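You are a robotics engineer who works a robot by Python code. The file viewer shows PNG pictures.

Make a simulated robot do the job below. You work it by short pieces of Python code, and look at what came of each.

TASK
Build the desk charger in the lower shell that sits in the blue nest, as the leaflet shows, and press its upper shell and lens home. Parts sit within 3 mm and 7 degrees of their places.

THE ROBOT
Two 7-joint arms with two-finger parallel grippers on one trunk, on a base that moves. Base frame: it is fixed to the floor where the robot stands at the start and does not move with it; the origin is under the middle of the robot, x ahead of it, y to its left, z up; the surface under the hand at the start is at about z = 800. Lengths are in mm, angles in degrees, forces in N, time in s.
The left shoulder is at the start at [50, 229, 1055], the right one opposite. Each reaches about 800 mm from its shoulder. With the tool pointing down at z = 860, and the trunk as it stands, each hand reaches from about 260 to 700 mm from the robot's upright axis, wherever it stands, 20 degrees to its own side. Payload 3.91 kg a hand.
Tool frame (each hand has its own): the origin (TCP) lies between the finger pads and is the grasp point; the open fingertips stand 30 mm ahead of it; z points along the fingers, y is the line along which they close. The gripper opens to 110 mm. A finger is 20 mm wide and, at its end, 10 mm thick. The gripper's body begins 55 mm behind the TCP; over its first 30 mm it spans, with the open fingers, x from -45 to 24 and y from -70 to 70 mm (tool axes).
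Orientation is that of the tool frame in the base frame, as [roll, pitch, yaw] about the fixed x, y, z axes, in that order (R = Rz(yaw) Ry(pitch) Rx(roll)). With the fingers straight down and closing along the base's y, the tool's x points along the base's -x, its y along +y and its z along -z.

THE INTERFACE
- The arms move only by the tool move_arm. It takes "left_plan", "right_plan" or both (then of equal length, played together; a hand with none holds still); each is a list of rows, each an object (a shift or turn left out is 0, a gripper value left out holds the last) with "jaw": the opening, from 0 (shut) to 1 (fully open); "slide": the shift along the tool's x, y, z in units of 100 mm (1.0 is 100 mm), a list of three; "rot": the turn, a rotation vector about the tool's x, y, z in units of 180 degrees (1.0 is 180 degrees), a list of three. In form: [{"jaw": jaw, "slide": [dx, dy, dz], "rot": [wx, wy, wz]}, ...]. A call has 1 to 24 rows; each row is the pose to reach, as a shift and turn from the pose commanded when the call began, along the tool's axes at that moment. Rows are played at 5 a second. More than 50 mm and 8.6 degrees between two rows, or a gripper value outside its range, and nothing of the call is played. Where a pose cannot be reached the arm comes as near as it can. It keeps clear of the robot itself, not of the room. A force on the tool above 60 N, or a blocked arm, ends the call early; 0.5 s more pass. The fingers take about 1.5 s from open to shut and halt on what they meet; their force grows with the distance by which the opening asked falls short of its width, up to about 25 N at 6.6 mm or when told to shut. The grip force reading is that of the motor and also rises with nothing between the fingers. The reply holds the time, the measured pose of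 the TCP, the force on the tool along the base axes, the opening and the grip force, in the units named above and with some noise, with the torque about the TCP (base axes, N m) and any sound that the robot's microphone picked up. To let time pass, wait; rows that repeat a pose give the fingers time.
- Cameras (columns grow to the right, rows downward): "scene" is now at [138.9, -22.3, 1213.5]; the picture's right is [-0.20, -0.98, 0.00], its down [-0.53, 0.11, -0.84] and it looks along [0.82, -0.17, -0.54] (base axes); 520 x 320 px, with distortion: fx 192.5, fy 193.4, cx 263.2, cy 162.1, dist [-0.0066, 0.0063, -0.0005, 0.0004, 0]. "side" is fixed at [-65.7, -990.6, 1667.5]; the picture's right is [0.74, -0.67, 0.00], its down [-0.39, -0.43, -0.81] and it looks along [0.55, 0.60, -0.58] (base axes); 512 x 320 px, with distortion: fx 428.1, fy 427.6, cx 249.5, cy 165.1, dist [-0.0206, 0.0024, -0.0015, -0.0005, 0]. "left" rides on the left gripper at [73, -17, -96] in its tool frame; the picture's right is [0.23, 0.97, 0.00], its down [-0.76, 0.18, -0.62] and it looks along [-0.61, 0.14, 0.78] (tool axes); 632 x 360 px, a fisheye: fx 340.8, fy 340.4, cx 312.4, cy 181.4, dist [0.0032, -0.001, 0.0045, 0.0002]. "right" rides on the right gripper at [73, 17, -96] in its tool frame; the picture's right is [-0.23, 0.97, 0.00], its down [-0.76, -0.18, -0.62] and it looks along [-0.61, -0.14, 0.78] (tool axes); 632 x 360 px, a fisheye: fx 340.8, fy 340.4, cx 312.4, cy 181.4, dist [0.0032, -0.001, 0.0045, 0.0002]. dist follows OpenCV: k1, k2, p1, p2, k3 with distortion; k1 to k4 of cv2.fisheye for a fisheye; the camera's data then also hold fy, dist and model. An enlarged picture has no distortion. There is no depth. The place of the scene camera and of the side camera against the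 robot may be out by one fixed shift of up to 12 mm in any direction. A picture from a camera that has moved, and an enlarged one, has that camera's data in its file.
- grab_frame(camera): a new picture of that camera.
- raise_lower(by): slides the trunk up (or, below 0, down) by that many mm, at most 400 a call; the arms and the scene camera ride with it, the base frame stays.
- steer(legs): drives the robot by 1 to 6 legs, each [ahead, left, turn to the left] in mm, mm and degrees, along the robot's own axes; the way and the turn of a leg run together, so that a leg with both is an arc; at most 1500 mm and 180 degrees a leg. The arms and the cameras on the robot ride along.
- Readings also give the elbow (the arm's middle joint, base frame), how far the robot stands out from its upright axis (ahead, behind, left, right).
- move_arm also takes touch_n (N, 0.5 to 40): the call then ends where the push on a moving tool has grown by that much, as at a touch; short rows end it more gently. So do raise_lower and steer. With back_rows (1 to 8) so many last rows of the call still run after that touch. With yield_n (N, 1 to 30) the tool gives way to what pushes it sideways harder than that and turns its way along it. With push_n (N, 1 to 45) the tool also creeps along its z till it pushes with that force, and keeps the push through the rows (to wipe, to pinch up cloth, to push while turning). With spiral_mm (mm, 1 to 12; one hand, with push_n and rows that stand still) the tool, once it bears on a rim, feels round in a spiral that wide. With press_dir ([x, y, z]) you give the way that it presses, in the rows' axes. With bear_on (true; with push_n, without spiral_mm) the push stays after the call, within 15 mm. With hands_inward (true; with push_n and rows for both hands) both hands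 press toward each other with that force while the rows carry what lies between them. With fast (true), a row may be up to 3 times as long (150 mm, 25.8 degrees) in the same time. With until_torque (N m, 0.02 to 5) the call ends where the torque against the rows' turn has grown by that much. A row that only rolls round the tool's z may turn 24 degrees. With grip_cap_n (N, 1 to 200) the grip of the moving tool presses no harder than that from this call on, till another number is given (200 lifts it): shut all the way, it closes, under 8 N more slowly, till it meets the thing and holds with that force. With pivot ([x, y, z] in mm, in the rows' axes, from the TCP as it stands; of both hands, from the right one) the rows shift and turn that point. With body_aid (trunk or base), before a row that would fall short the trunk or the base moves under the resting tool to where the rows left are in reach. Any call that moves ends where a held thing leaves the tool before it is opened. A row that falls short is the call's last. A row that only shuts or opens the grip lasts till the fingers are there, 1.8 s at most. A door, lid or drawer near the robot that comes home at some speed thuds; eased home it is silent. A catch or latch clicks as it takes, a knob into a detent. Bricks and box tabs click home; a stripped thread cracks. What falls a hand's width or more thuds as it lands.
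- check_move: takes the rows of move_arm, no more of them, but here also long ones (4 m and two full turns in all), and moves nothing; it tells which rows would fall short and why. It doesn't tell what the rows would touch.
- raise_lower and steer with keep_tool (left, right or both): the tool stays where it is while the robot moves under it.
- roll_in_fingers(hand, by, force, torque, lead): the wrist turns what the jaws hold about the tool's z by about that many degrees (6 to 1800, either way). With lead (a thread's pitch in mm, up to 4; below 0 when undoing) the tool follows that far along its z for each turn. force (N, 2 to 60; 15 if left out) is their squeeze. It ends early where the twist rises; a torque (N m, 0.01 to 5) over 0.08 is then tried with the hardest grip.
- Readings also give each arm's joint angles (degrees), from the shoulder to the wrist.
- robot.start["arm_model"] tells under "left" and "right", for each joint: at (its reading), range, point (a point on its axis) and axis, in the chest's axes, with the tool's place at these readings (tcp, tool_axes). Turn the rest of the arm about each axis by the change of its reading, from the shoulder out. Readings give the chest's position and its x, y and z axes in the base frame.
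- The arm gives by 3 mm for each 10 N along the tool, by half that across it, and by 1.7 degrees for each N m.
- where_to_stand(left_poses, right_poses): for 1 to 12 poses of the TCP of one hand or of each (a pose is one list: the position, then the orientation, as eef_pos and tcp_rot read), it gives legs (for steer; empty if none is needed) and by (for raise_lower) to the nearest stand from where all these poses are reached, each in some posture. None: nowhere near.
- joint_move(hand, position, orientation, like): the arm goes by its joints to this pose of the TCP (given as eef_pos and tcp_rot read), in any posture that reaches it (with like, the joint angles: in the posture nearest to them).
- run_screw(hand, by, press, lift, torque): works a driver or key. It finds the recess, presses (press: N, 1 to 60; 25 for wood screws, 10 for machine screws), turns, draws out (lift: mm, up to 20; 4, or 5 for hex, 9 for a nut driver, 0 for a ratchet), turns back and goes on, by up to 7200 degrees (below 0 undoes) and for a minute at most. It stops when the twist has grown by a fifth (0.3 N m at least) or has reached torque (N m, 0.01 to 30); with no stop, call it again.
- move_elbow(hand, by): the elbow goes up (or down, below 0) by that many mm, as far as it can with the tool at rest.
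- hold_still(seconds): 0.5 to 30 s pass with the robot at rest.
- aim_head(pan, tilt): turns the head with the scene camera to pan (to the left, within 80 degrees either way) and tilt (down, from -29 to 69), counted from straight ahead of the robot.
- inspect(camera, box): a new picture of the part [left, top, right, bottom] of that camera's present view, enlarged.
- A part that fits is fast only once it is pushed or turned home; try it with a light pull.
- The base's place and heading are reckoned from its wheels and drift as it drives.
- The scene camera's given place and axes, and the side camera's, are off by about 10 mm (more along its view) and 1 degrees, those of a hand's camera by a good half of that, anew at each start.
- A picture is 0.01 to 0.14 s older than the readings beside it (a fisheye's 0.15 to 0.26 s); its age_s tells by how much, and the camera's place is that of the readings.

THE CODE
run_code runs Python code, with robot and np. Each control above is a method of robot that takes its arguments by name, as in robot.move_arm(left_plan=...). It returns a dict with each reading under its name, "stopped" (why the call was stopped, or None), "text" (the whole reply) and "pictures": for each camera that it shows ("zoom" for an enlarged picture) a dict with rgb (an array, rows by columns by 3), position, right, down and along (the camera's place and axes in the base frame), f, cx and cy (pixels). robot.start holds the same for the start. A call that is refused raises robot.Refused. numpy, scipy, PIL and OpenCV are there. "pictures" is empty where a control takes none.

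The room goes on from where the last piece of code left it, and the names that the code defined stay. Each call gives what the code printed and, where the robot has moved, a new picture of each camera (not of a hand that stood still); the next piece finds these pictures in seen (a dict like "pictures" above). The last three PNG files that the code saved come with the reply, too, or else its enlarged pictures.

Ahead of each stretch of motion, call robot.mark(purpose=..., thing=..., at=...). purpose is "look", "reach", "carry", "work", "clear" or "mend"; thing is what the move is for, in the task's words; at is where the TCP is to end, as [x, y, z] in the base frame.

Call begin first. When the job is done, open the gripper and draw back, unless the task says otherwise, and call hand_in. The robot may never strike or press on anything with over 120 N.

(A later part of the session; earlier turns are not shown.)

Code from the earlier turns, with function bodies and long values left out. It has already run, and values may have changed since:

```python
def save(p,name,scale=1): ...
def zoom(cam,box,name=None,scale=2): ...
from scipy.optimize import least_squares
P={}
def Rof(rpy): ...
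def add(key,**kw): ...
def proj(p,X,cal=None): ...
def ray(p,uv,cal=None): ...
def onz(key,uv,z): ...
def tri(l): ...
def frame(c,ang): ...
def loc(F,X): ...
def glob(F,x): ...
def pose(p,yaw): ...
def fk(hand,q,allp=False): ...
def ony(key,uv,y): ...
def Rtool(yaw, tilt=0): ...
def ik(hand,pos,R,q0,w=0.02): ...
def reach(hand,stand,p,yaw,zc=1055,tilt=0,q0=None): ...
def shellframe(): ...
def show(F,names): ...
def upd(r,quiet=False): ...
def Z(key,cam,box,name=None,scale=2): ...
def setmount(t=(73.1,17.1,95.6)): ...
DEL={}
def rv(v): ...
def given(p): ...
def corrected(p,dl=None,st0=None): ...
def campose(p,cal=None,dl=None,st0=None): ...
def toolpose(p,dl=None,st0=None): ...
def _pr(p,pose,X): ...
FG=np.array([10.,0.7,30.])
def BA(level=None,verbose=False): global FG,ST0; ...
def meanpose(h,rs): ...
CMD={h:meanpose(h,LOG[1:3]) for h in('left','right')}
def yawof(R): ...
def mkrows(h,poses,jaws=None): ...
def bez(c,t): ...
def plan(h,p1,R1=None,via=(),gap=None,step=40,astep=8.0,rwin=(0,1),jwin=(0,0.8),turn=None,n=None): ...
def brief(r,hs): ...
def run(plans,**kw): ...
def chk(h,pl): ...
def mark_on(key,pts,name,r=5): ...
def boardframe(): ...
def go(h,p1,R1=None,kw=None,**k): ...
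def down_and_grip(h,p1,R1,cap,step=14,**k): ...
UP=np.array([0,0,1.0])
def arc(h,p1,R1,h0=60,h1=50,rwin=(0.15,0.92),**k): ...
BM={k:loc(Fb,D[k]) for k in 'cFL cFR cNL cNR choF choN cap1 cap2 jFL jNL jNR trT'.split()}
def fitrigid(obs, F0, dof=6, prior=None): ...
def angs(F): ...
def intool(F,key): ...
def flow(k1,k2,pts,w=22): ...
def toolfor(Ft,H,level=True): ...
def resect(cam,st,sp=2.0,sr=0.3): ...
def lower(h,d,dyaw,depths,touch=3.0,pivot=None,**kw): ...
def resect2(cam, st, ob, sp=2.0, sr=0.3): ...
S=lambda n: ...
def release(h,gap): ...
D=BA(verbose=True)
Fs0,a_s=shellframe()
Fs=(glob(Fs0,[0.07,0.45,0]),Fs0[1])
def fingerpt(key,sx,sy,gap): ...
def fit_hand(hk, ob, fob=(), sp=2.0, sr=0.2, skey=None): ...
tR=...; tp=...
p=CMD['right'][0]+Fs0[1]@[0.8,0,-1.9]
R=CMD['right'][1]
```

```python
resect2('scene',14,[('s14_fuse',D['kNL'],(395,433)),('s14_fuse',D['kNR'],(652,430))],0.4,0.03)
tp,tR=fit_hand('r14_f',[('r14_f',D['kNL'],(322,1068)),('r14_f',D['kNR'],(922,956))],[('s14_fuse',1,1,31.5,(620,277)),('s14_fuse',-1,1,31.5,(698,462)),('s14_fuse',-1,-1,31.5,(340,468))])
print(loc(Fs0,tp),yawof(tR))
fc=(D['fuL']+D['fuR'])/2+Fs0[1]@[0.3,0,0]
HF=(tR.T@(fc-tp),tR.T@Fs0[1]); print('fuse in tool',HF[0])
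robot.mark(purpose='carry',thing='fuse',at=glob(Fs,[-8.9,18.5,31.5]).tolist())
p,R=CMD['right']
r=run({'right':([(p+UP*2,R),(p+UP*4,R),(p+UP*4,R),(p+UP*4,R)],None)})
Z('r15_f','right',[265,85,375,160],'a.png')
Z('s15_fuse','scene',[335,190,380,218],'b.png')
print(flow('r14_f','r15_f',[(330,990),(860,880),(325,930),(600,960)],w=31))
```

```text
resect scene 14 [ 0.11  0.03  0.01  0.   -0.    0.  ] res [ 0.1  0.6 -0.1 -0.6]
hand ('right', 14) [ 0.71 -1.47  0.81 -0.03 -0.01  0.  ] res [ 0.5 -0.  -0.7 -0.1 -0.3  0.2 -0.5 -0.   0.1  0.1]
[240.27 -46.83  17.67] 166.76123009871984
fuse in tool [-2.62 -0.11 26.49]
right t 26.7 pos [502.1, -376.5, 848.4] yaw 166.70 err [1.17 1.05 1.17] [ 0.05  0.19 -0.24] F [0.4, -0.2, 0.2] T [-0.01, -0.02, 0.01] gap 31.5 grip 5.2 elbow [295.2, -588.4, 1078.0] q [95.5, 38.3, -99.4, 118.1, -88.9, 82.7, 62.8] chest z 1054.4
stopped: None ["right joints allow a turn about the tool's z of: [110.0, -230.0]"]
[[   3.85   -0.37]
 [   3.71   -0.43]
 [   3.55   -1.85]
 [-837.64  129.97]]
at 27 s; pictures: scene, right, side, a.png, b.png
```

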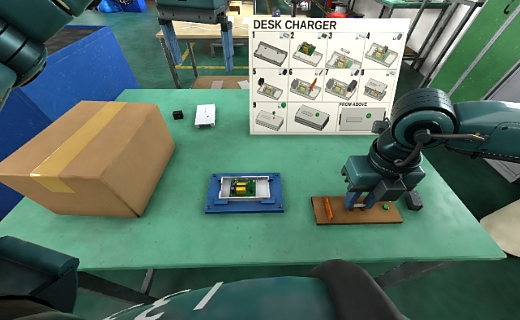

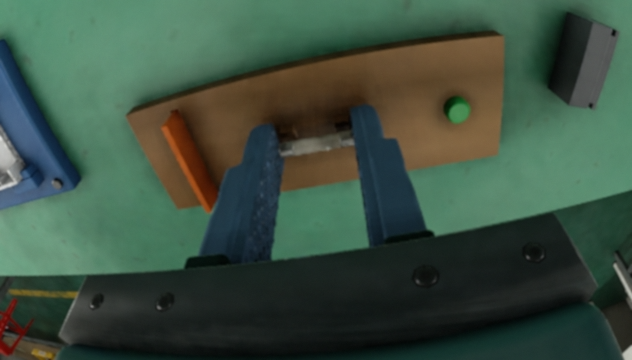

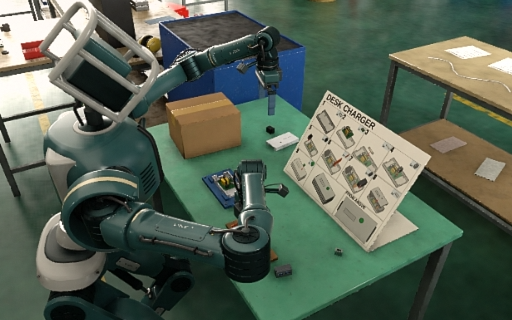

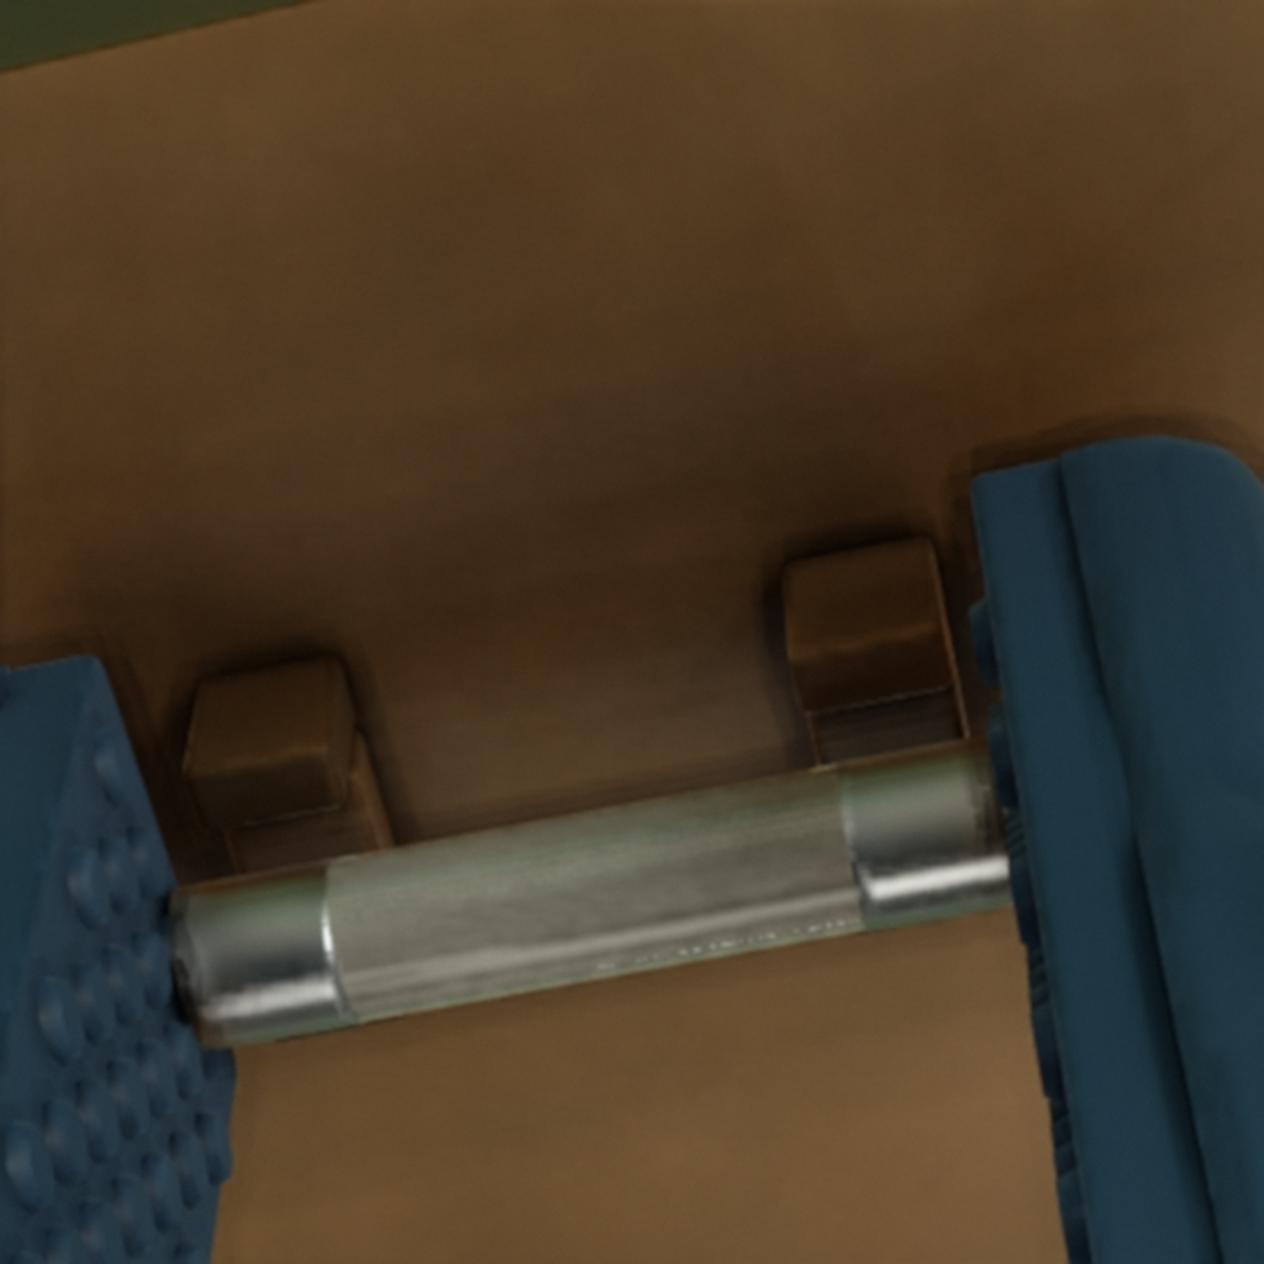

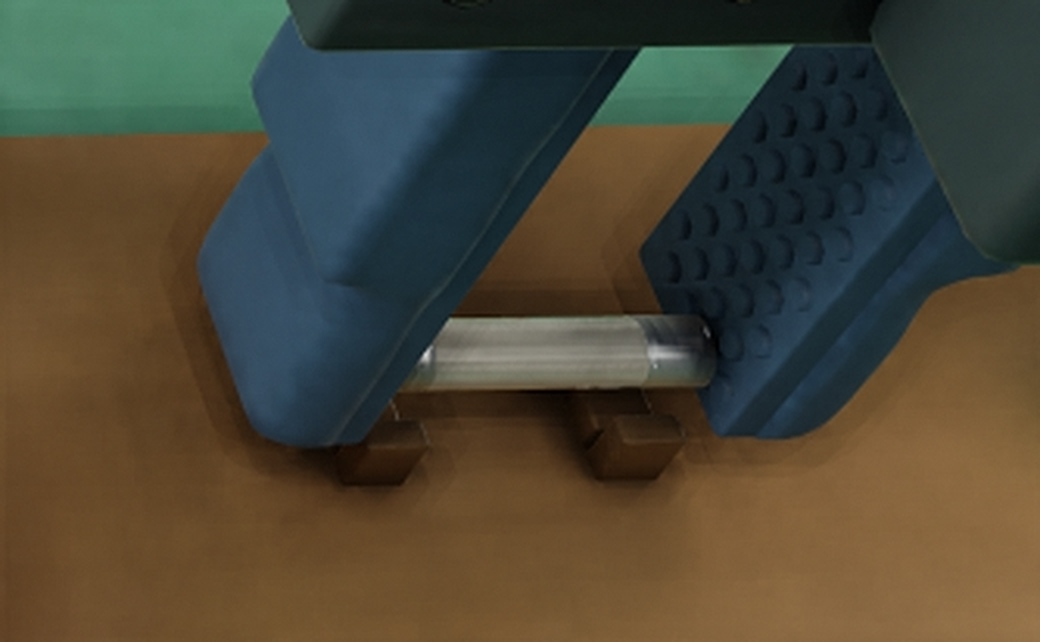

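```python
CMD['right']=(CMD['right'][0]+[0.6,0.2,0.3],Rtool(166.76))
Fbs=(glob(Fs,[-4.85,0.1,-6.7]),Fs[1])
Ff=(glob(Fbs,[-4.0,16.0,7.8+3.5]),Fs[1])
seat,Rs=toolfor(Ff,HF); print(loc(Fs,seat),yawof(Rs))
pl=arc('right',seat+UP*5,Rs,h0=65,h1=70,step=30); print(len(pl[0]))
for p,R in pl[0]: print(loc(Fs,p)-[0,0,30],end=' ')
r=run({'right':pl})
Z('r16_f','right',[255,75,385,175],'a.png')
Z('s16_nest','scene',[215,163,280,208],'b.png')
Z('r16_all','right',[170,20,480,200],'c.png')
```

```text
[-8.73 18.72 31.09] 166.76123009871984
13
[237.35 -45.92   4.6 ] [225.75 -42.87  17.86] [207.4  -38.05  28.98] [184.58 -32.06  37.7 ] [158.82 -25.29  44.14] [131.32 -18.07  48.36] [103.15 -10.67  50.33] [75.35 -3.37 49.93] [49.01  3.55 46.94] [25.38  9.76 41.01] [ 6.19 14.8  31.57] [-5.69 17.92 18.65] [-8.73 18.72  6.09] right t 29.7 pos [621.9, -149.0, 861.6] yaw 166.80 err [0.04 0.37 0.08] [-0.05  0.22  0.04] F [0.4, 0.4, 0.9] T [-0.03, 0.0, 0.0] gap 31.5 grip 5.3 elbow [458.3, -396.2, 1078.5] q [95.0, -9.6, -95.7, 81.0, -83.9, 84.4, 73.5] chest z 1054.4
stopped: None ["right joints allow a turn about the tool's z of: [100.0, -240.0]"]
at 30 s; pictures: scene, right, side, a.png, b.png, c.png
```

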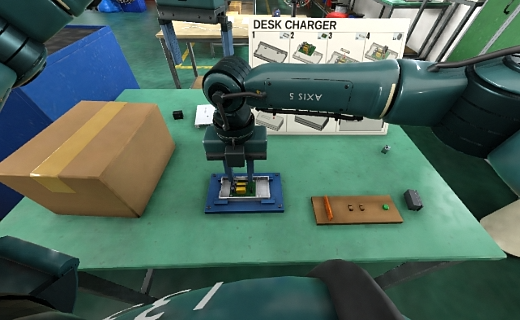

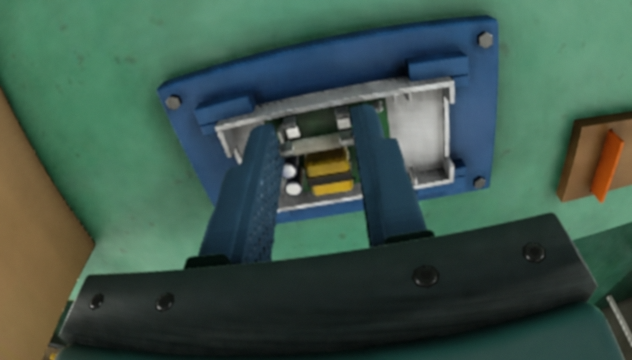

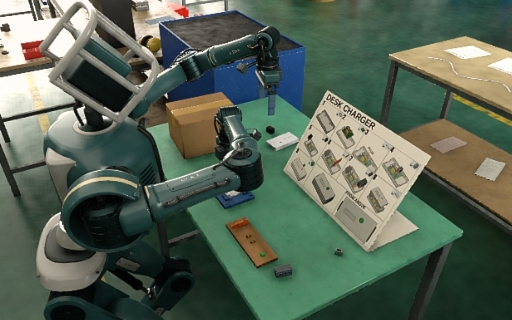

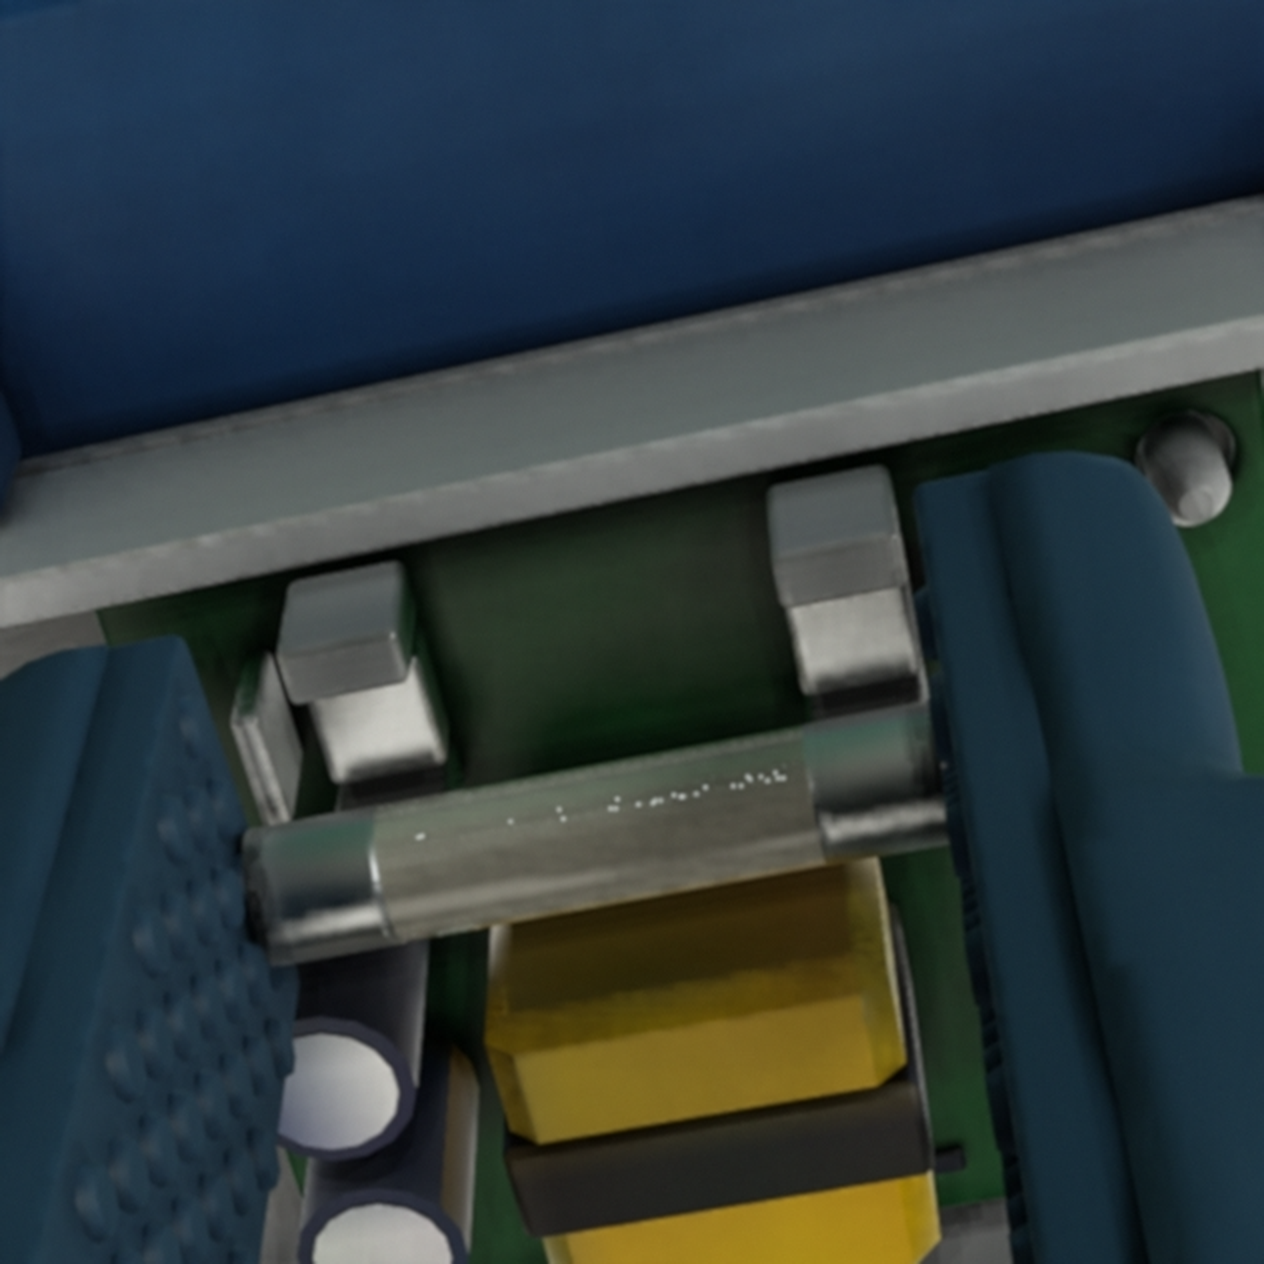

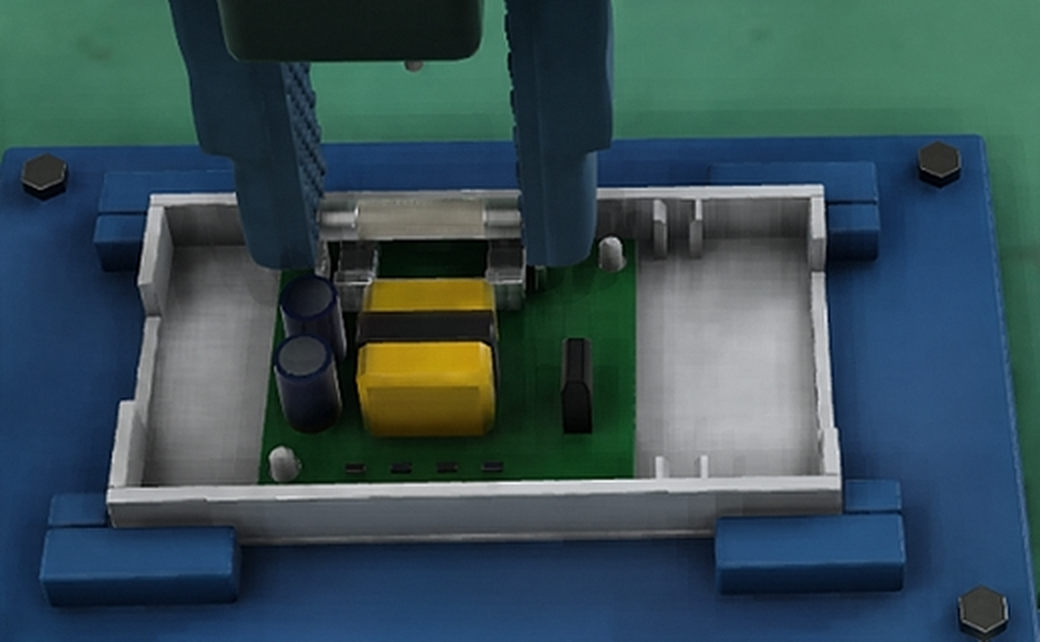

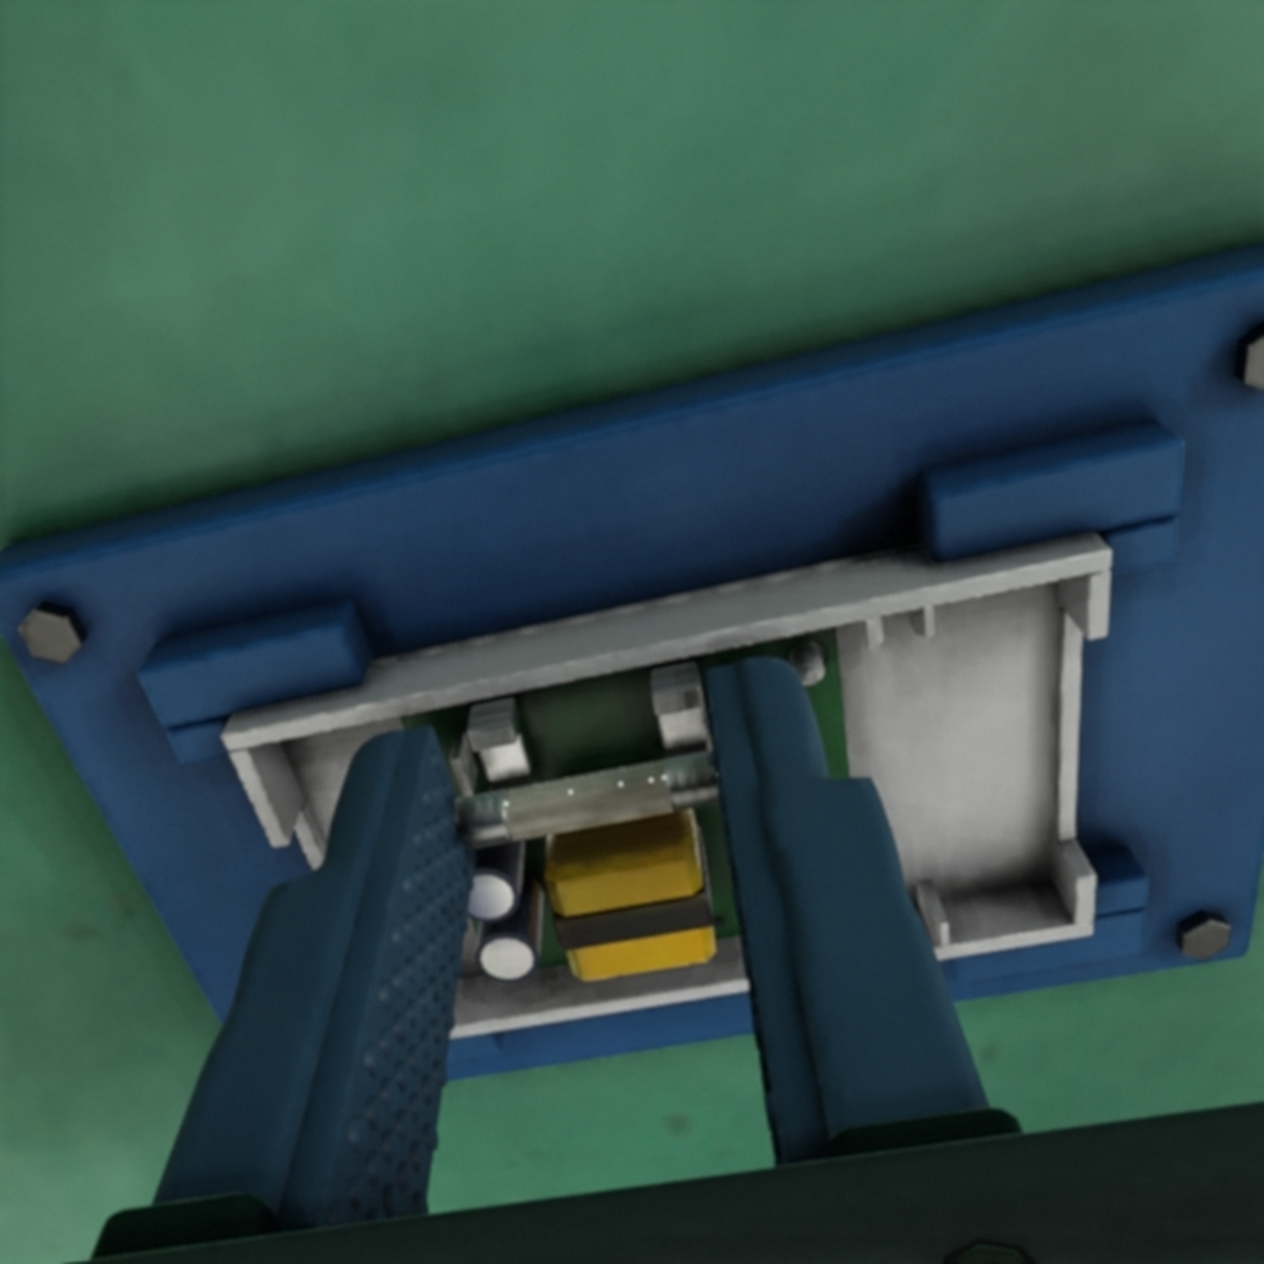

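```python
SM={k:loc(Fs0,D[k]) for k in 'sFL sFR sNL sNR nRF nLF nLN pFR pNL pFL'.split()}
S=lambda n:glob(Fs,SM[n])
resect2('scene',16,[('s16_nest',D['bFL'],(44,171)),('s16_nest',D['bFR'],(939,159)),('s16_nest',D['bNR'],(984,606))],0.5,0.05)
Fs=fitrigid([('s16_nest',SM['sFL'],(150,195)),('s16_nest',SM['sFR'],(823,184)),('s16_nest',SM['sNL'],(107,503)),('s16_nest',SM['sNR'],(841,490))],Fs,3); print('shell',loc(Fs0,Fs[0]),angs(Fs))
tp,tR=fit_hand('r16_all',[('r16_all',D['bFL'],(50,635)),('r16_all',D['bNR'],(1207,939)),('r16_all',S('sFL'),(223,735)),('r16_all',S('sFR'),(1112,551)),('r16_all',S('sNR'),(1091,935)),('r16_all',S('nRF'),(1108,636)),('r16_all',S('nLF'),(272,846))])
Fbs=fitrigid([('r16_f',BM['jNL'],(344,667)),('r16_f',BM['jFL'],(841,568)),('r16_all',BM['cap1'],(489,896)),('r16_all',BM['cap2'],(507,957)),('s16_nest',BM['cap1'],(310,297)),('s16_nest',BM['cap2'],(305,356))],(glob(Fs,[-4.85,0.1,-6.7]),Fs[1]),4)
print('board',loc(Fs,Fbs[0]),angs(Fbs))
print('tool in board',loc(Fbs,tp),yawof(tR),'fuse (from grip)',loc(Fbs,tp+tR@HF[0]))
print('fuse ends (stereo)',loc(Fbs,tri([('r16_f',(385,876)),('s16_nest',(356,217))])),loc(Fbs,tri([('r16_f',(812,795)),('s16_nest',(486,216))])))
print('stop',loc(Fbs,tri([('r16_f',(240,717)),('s12_nest',(298,186))])))
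for uv in [(333,781),(445,762),(803,694),(918,676)]: print('saddle',[loc(Fbs,onz('r16_f',uv,Fbs[0][2]+z)) for z in (3,4,5)])
```

```text
resect scene 16 [-0.27  0.01  0.11  0.    0.   -0.01] res [-0.2 -0.1  0.6 -0.8 -0.3  0.9]
fit res [-0.3  0.4  0.3  1.1 -0.8 -0.5  0.9 -1. ]
shell [0.02 0.22 0.  ] [   0.     0.  -103.1]
hand ('right', 16) [-1.34 -0.24  1.09 -0.04  0.02  0.12] res [ 0.1 -0.7 -0.2 -0.  -1.1  0.7 -0.2 -0.7  1.4 -0.5 -0.7  1.4  1.  -0.1]
fit res [ 1.1  1.1  0.7 -2.2 -2.   0.7  0.5  1.2 -1.6  0.5 -2.8 -0.1]
board [-4.74  0.03 -7.22] [   0.      0.   -103.44]
tool in board [-4.81 18.42 44.74] 166.82966761203818 fuse (from grip) [-4.89 15.74 18.26]
fuse ends (stereo) [-15.03  15.44  18.01] [ 5.22 15.48 17.86]
stop [-21.92  19.13   7.07]
saddle [array([-19.49,  12.35,   3.  ]), array([-19.26,  12.92,   4.  ]), array([-19.03,  13.49,   5.  ])]
saddle [array([-13.64,  12.22,   3.  ]), array([-13.45,  12.79,   4.  ]), array([-13.27,  13.36,   5.  ])]
saddle [array([ 4.75, 12.23,  3.  ]), array([ 4.8, 12.8,  4. ]), array([ 4.86, 13.37,  5.  ])]
saddle [array([10.49, 12.02,  3.  ]), array([10.5 , 12.59,  4.  ]), array([10.52, 13.16,  5.  ])]
at 30 s; pictures: none, as the robot has not moved
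```

```python
r=lower('right',Fbs[1]@[0.95,0.45,0],-0.2,[1.5,3.2,4.6,5.7,6.4,6.8,6.8],touch=2.0)
Z('r17_f','right',[255,75,385,175],'a.png')
Z('s17_nest','scene',[215,163,280,208],'b.png')
Z('r17_all','right',[170,20,480,200],'c.png')
```

```text
right t 31.7 pos [621.1, -150.5, 855.9] yaw 166.70 err [0. 0. 0.] [0.02 0.1  0.14] F [0.5, 0.0, 0.0] T [0.03, 0.02, -0.02] gap 31.5 grip 4.5 elbow [458.0, -401.5, 1076.7] q [94.6, -9.3, -96.2, 81.3, -84.4, 83.8, 73.6] chest z 1054.4
stopped: stopped in row 7 (right hand): the force on the tool changed by as much as was asked; the commanded pose now lies on the row's line, as far along as the tool got ["right joints allow a turn about the tool's z of: [100.0, -240.0]", "stopped in row 7 (right hand): the force on the tool changed by as much as was asked; the commanded pose now lies on the row's line, as far along as the tool got"]
at 32 s; pictures: scene, right, side, a.png, b.png, c.png
```

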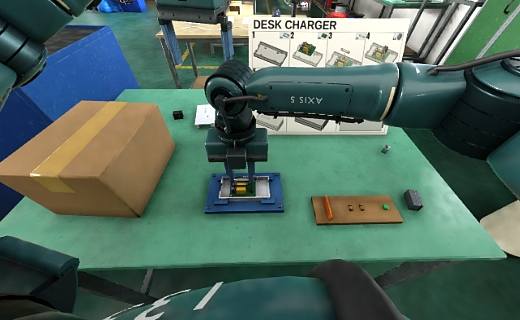

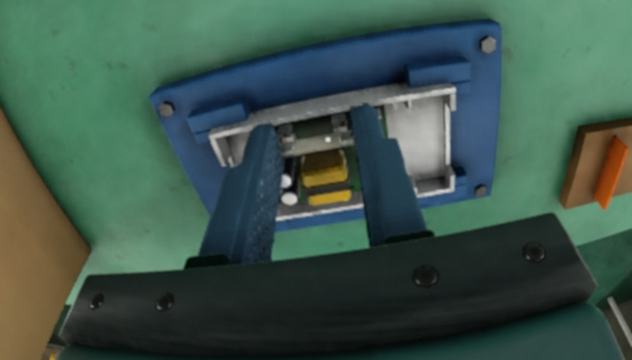

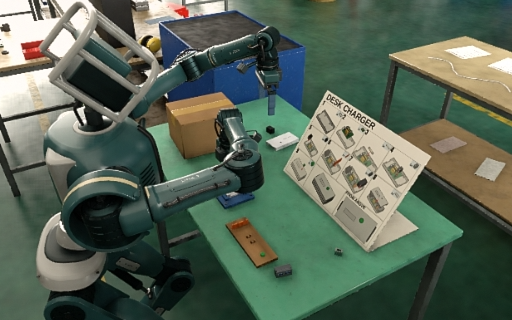

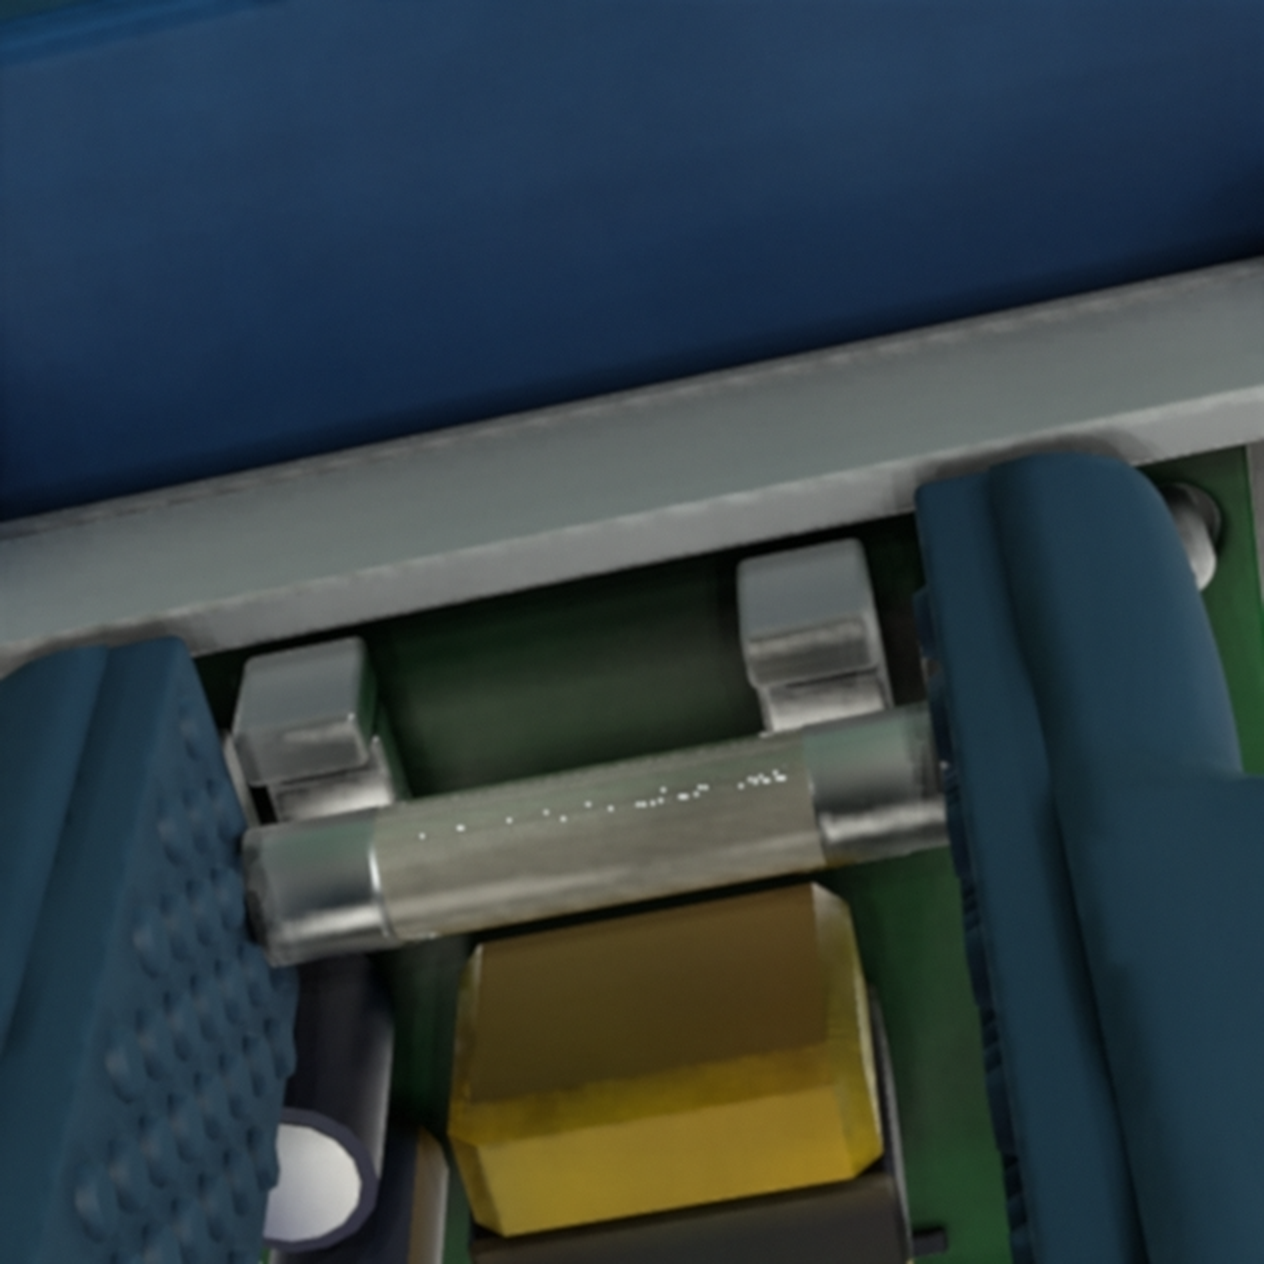

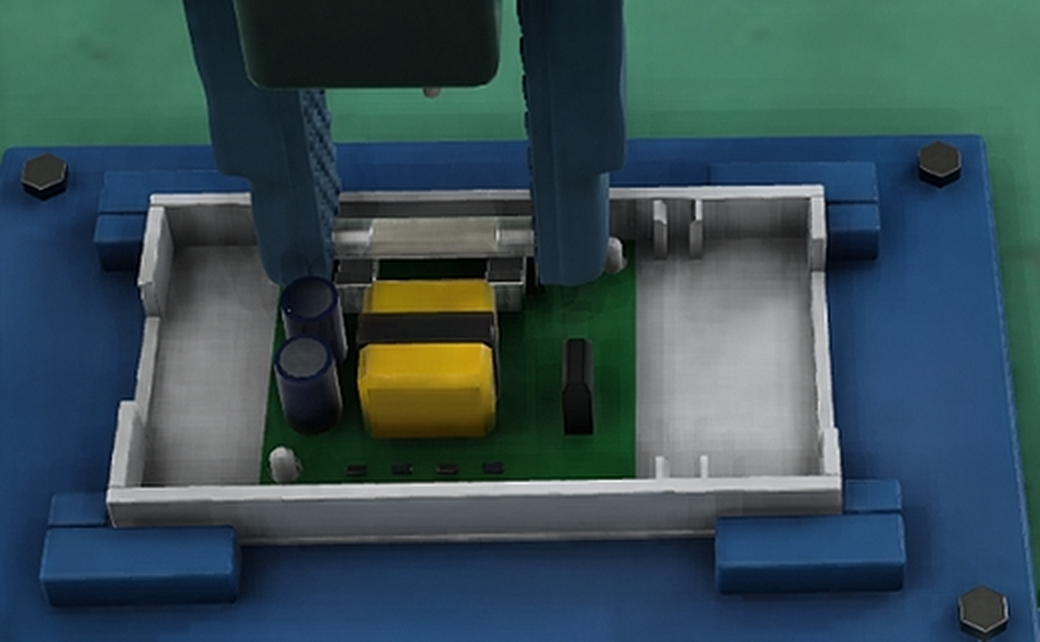

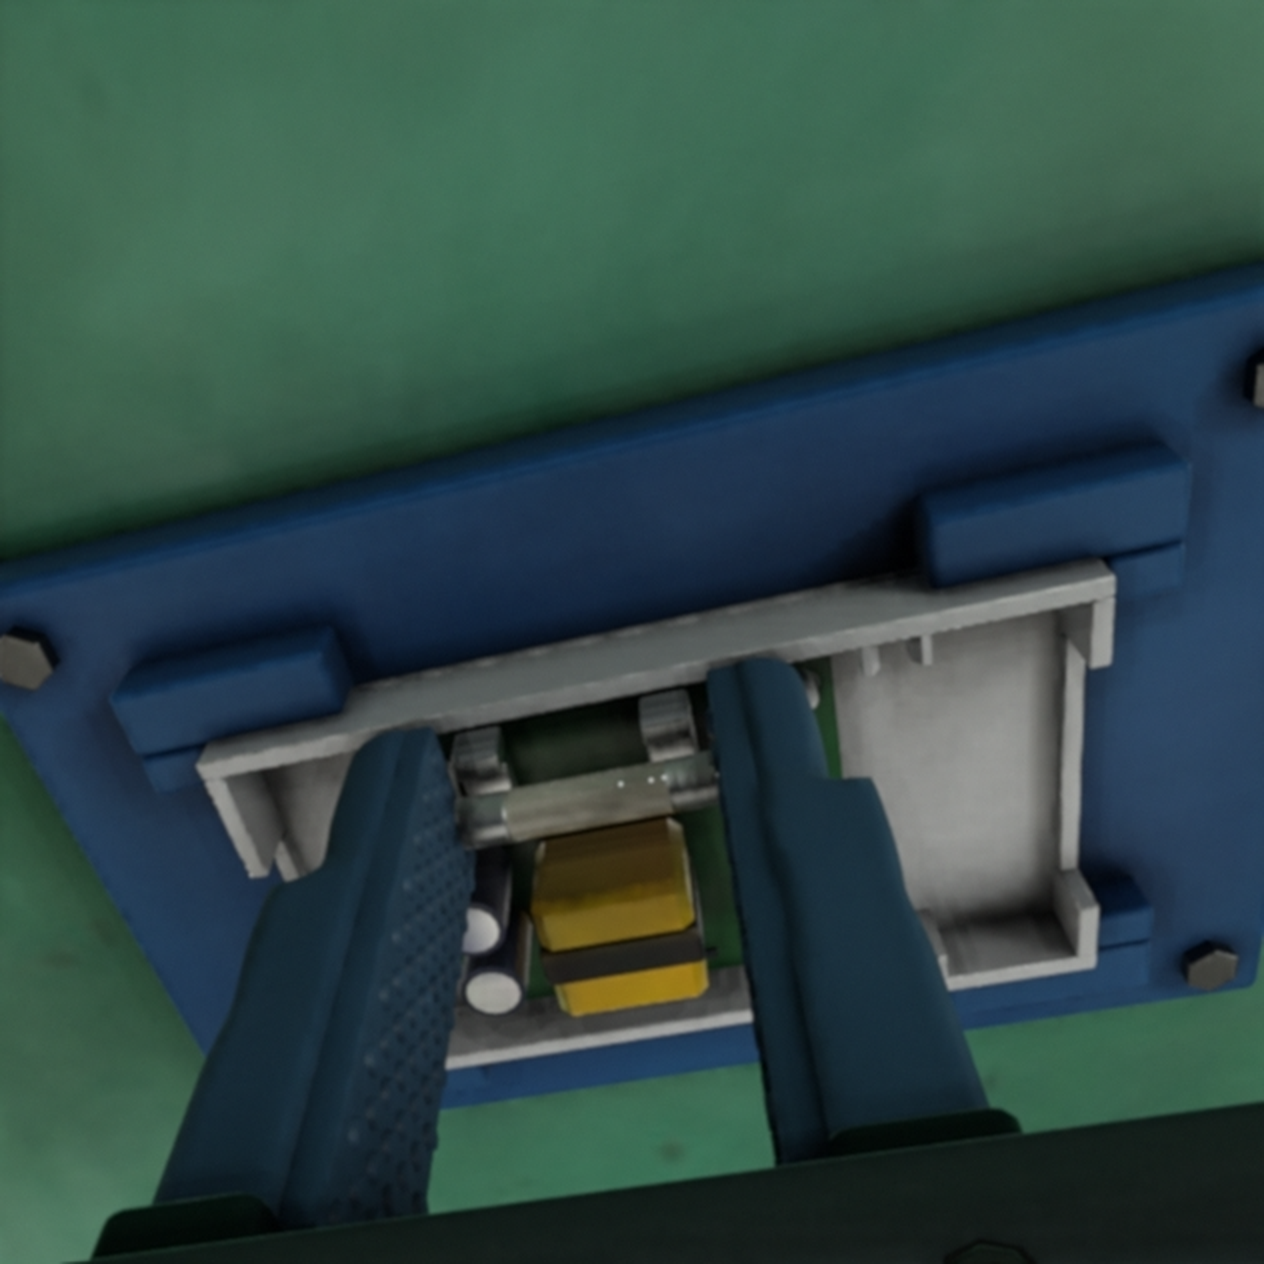

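```python
DEL[('scene',17)]=DEL[('scene',16)]+np.concatenate([P['s16_nest']['position']-P['s17_nest']['position'],[0,0,0]])
print(P['s16_nest']['position'],P['s17_nest']['position'])
tp,tR=fit_hand('r17_all',[('r17_all',D['bNR'],(1213,970)),('r17_all',S('sFL'),(197,765)),('r17_all',S('sFR'),(1116,578)),('r17_all',S('sNR'),(1096,967)),('r17_all',S('nRF'),(1112,666)),('r17_all',S('nLF'),(247,878))])
Fbs=fitrigid([('r17_f',BM['jNL'],(303,751)),('r17_f',BM['jFL'],(810,653)),('r17_all',BM['cap2'],(493,992)),('s17_nest',BM['cap1'],(311,298)),('s17_nest',BM['cap2'],(305,357))],Fbs,4)
print('board',loc(Fs,Fbs[0]),angs(Fbs))
print('tool in board',loc(Fbs,tp),yawof(tR),'fuse (from grip)',loc(Fbs,tp+tR@HF[0]))
print('fuse ends (stereo)',loc(Fbs,tri([('r17_f',(385,876)),('s17_nest',(370,238))])),loc(Fbs,tri([('r17_f',(812,795)),('s17_nest',(497,236))])))
```

```text
[ 349.8 -126.5 1185.9] [ 349.7 -126.5 1185.9]
hand ('right', 17) [-0.68 -0.47  0.83 -0.01  0.    0.12] res [-0.1 -0.  -1.7  0.5  0.3 -0.8  0.   0.4 -0.5  0.5  2.1 -0.5]
fit res [-2.1  1.6  3.8 -3.  -0.8  2.2 -2.6  1.4 -3.   0.8]
board [-4.73 -0.26 -7.3 ] [   0.      0.   -103.55]
tool in board [-3.09 18.68 37.91] 166.85383369294442 fuse (from grip) [-3.17 16.02 11.42]
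fuse ends (stereo) [-13.29  16.18  11.97] [ 6.78 16.36 11.98]
at 32 s; pictures: none, as the robot has not moved
```

```python
p=CMD['right'][0]+Fbs[1]@[-0.75,0,0]; R=CMD['right'][1]
r=run({'right':([(p,R),(p,R)],None)})
Z('r18_f','right',[255,75,385,175],'a.png')
Z('s18_nest','scene',[215,163,280,208],'b.png')
print(flow('r17_f','r18_f',[(303,751),(810,653),(745,565),(360,642),(850,1180),(505,1230)],w=21))
print(flow('s17_nest','s18_nest',[(370,238),(497,236),(305,357),(577,380),(430,90)],w=15))
```

```text
right t 32.1 pos [621.1, -150.5, 855.9] yaw 166.70 err [-0.18 -0.73  0.  ] [0.02 0.1  0.14] F [-0.2, 0.1, 0.0] T [0.0, 0.03, 0.01] gap 31.5 grip 5.3 elbow [458.0, -401.5, 1076.7] q [94.6, -9.3, -96.2, 81.3, -84.4, 83.8, 73.6] chest z 1054.4
stopped: None ["right joints allow a turn about the tool's z of: [100.0, -240.0]"]
[[   1.55   -1.19]
 [-614.02    4.75]
 [   0.69   -0.01]
 [  -0.8     0.12]
 [  -0.81   -0.15]
 [   0.85   -0.23]]
[[-0.13 -0.01]
 [-0.16  0.15]
 [-0.32  0.28]
 [ 0.   -0.05]
 [ 0.64  0.47]]
at 32 s; pictures: scene, side, a.png, b.png
```

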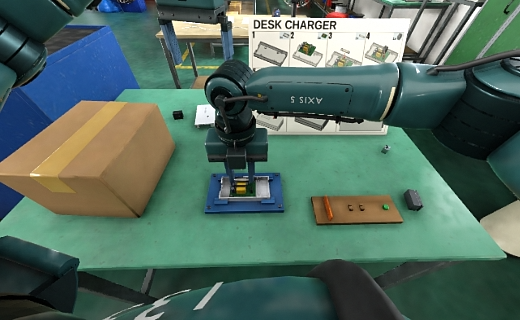

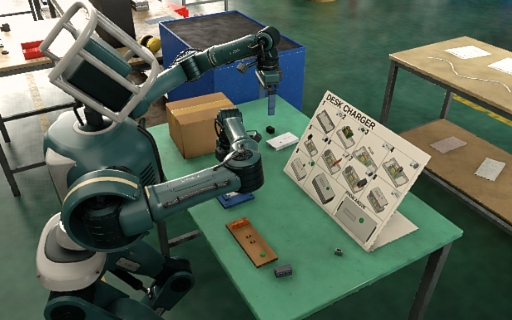

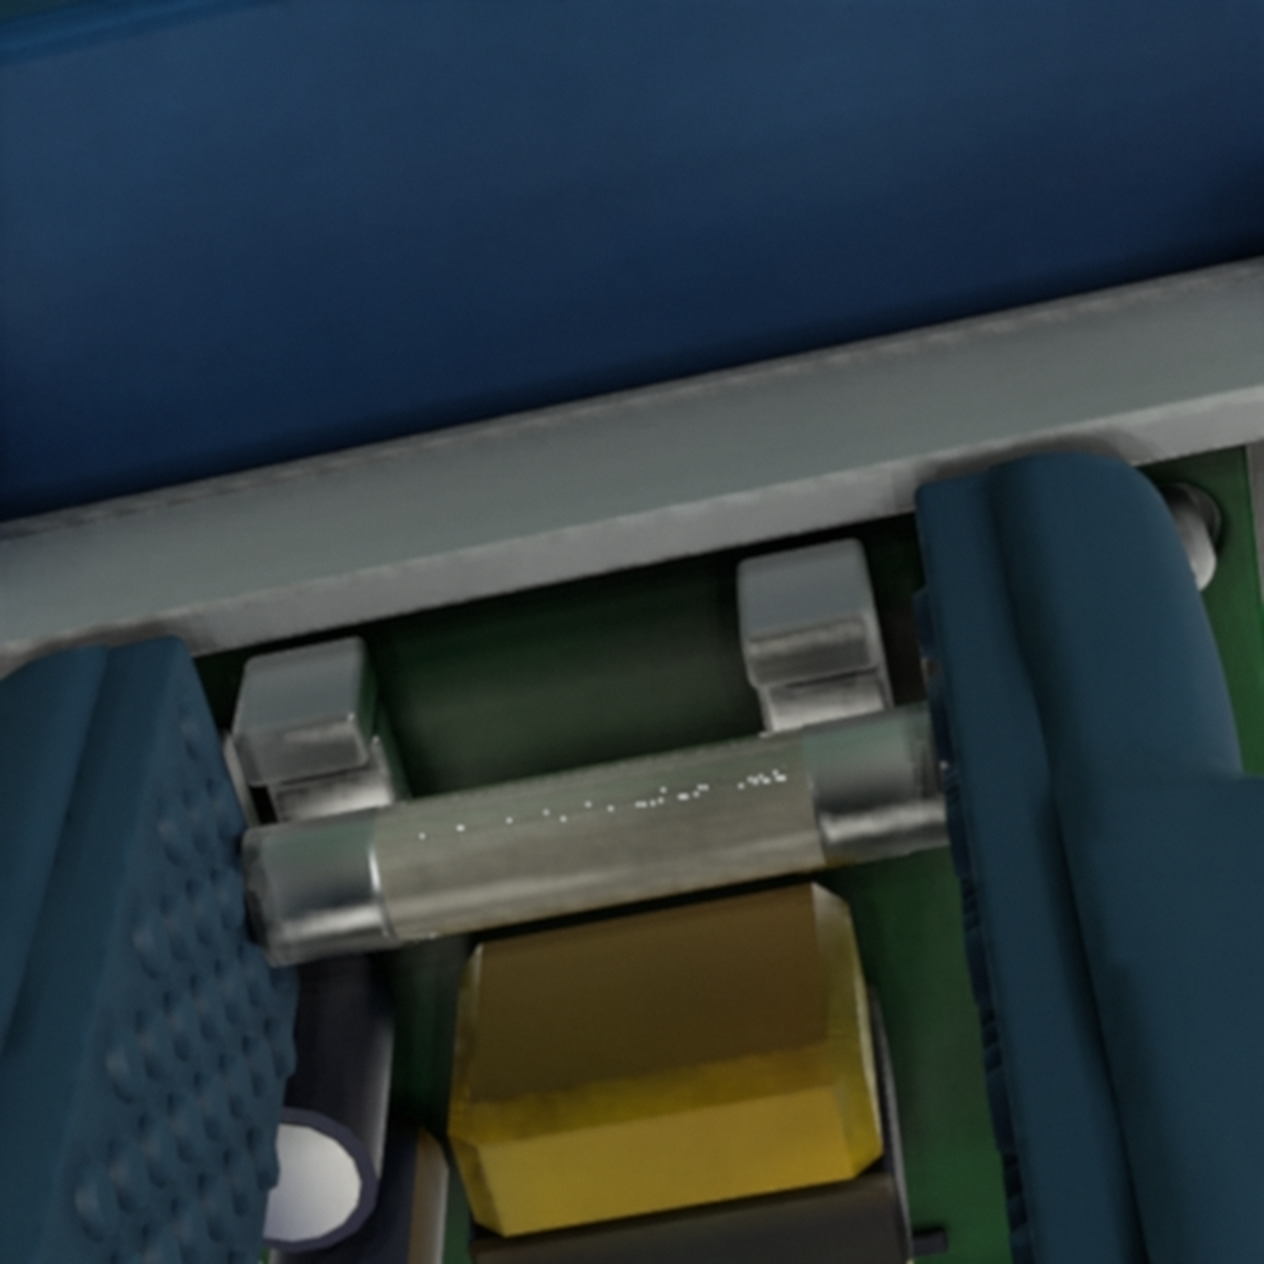

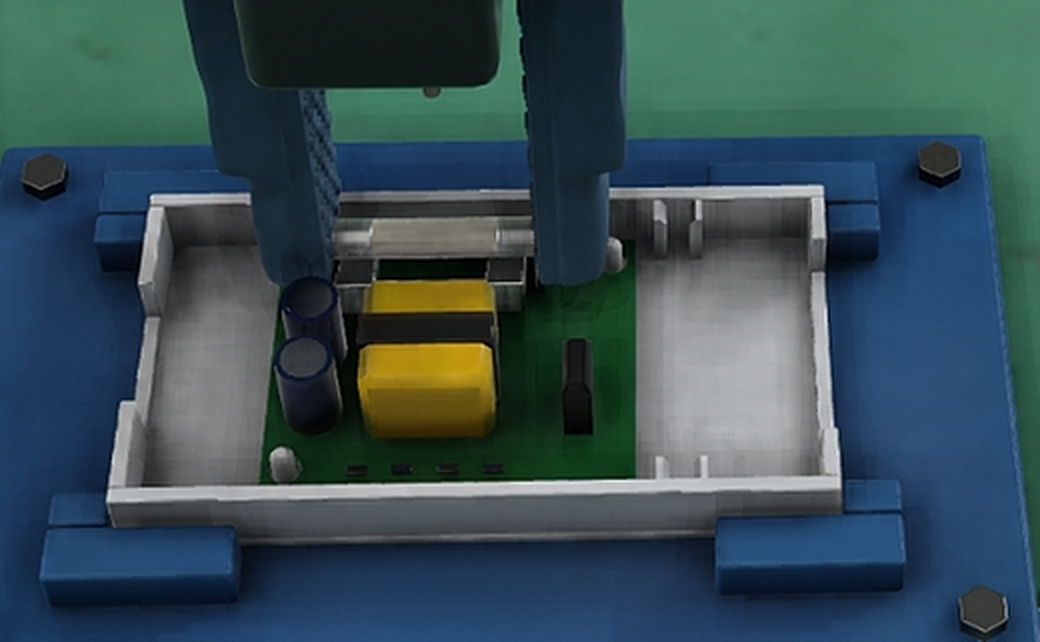

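```python
p=CMD['right'][0]+Fbs[1]@[-0.5,0,0]; R=CMD['right'][1]
r=run({'right':([(p,R),(p,R),(p,R)],None)})
Z('r19_f','right',[255,75,385,175],'a.png')
Z('s19_nest','scene',[215,163,280,208])
print(flow('r17_f','r19_f',[(303,751),(745,565),(360,642),(850,1180),(505,1230)],w=21))
print(flow('s17_nest','s19_nest',[(370,238),(497,236),(305,357),(577,380),(430,90)],w=15))
print(proj(P['r17_f'],glob(Fbs,[1,0,8]))-proj(P['r17_f'],glob(Fbs,[0,0,8])),proj(P['s17_nest'],glob(Fbs,[1,16,12]))-proj(P['s17_nest'],glob(Fbs,[0,16,12])))
```

```text
right t 32.8 pos [622.0, -150.0, 857.5] yaw 166.80 err [ 0.61 -0.72  1.6 ] [-0.1   0.02  0.24] F [0.3, -0.7, -0.4] T [0.03, 0.03, -0.02] gap 31.5 grip 5.1 elbow [453.7, -398.5, 1078.5] q [94.6, -9.5, -96.2, 81.1, -84.4, 83.8, 73.6] chest z 1054.4
stopped: None ["right joints allow a turn about the tool's z of: [100.0, -240.0]"]
[[ 2.07 -1.2 ]
 [-0.57  1.13]
 [ 0.29  0.75]
 [-0.69 -0.43]
 [ 1.3  -0.5 ]]
[[-6.55  0.08]
 [-6.48  0.18]
 [-6.45  0.15]
 [-7.47 -0.77]
 [-7.87  0.26]]
[19.86 -3.39] [ 6.29 -0.06]
at 33 s; pictures: scene, side, a.png
```

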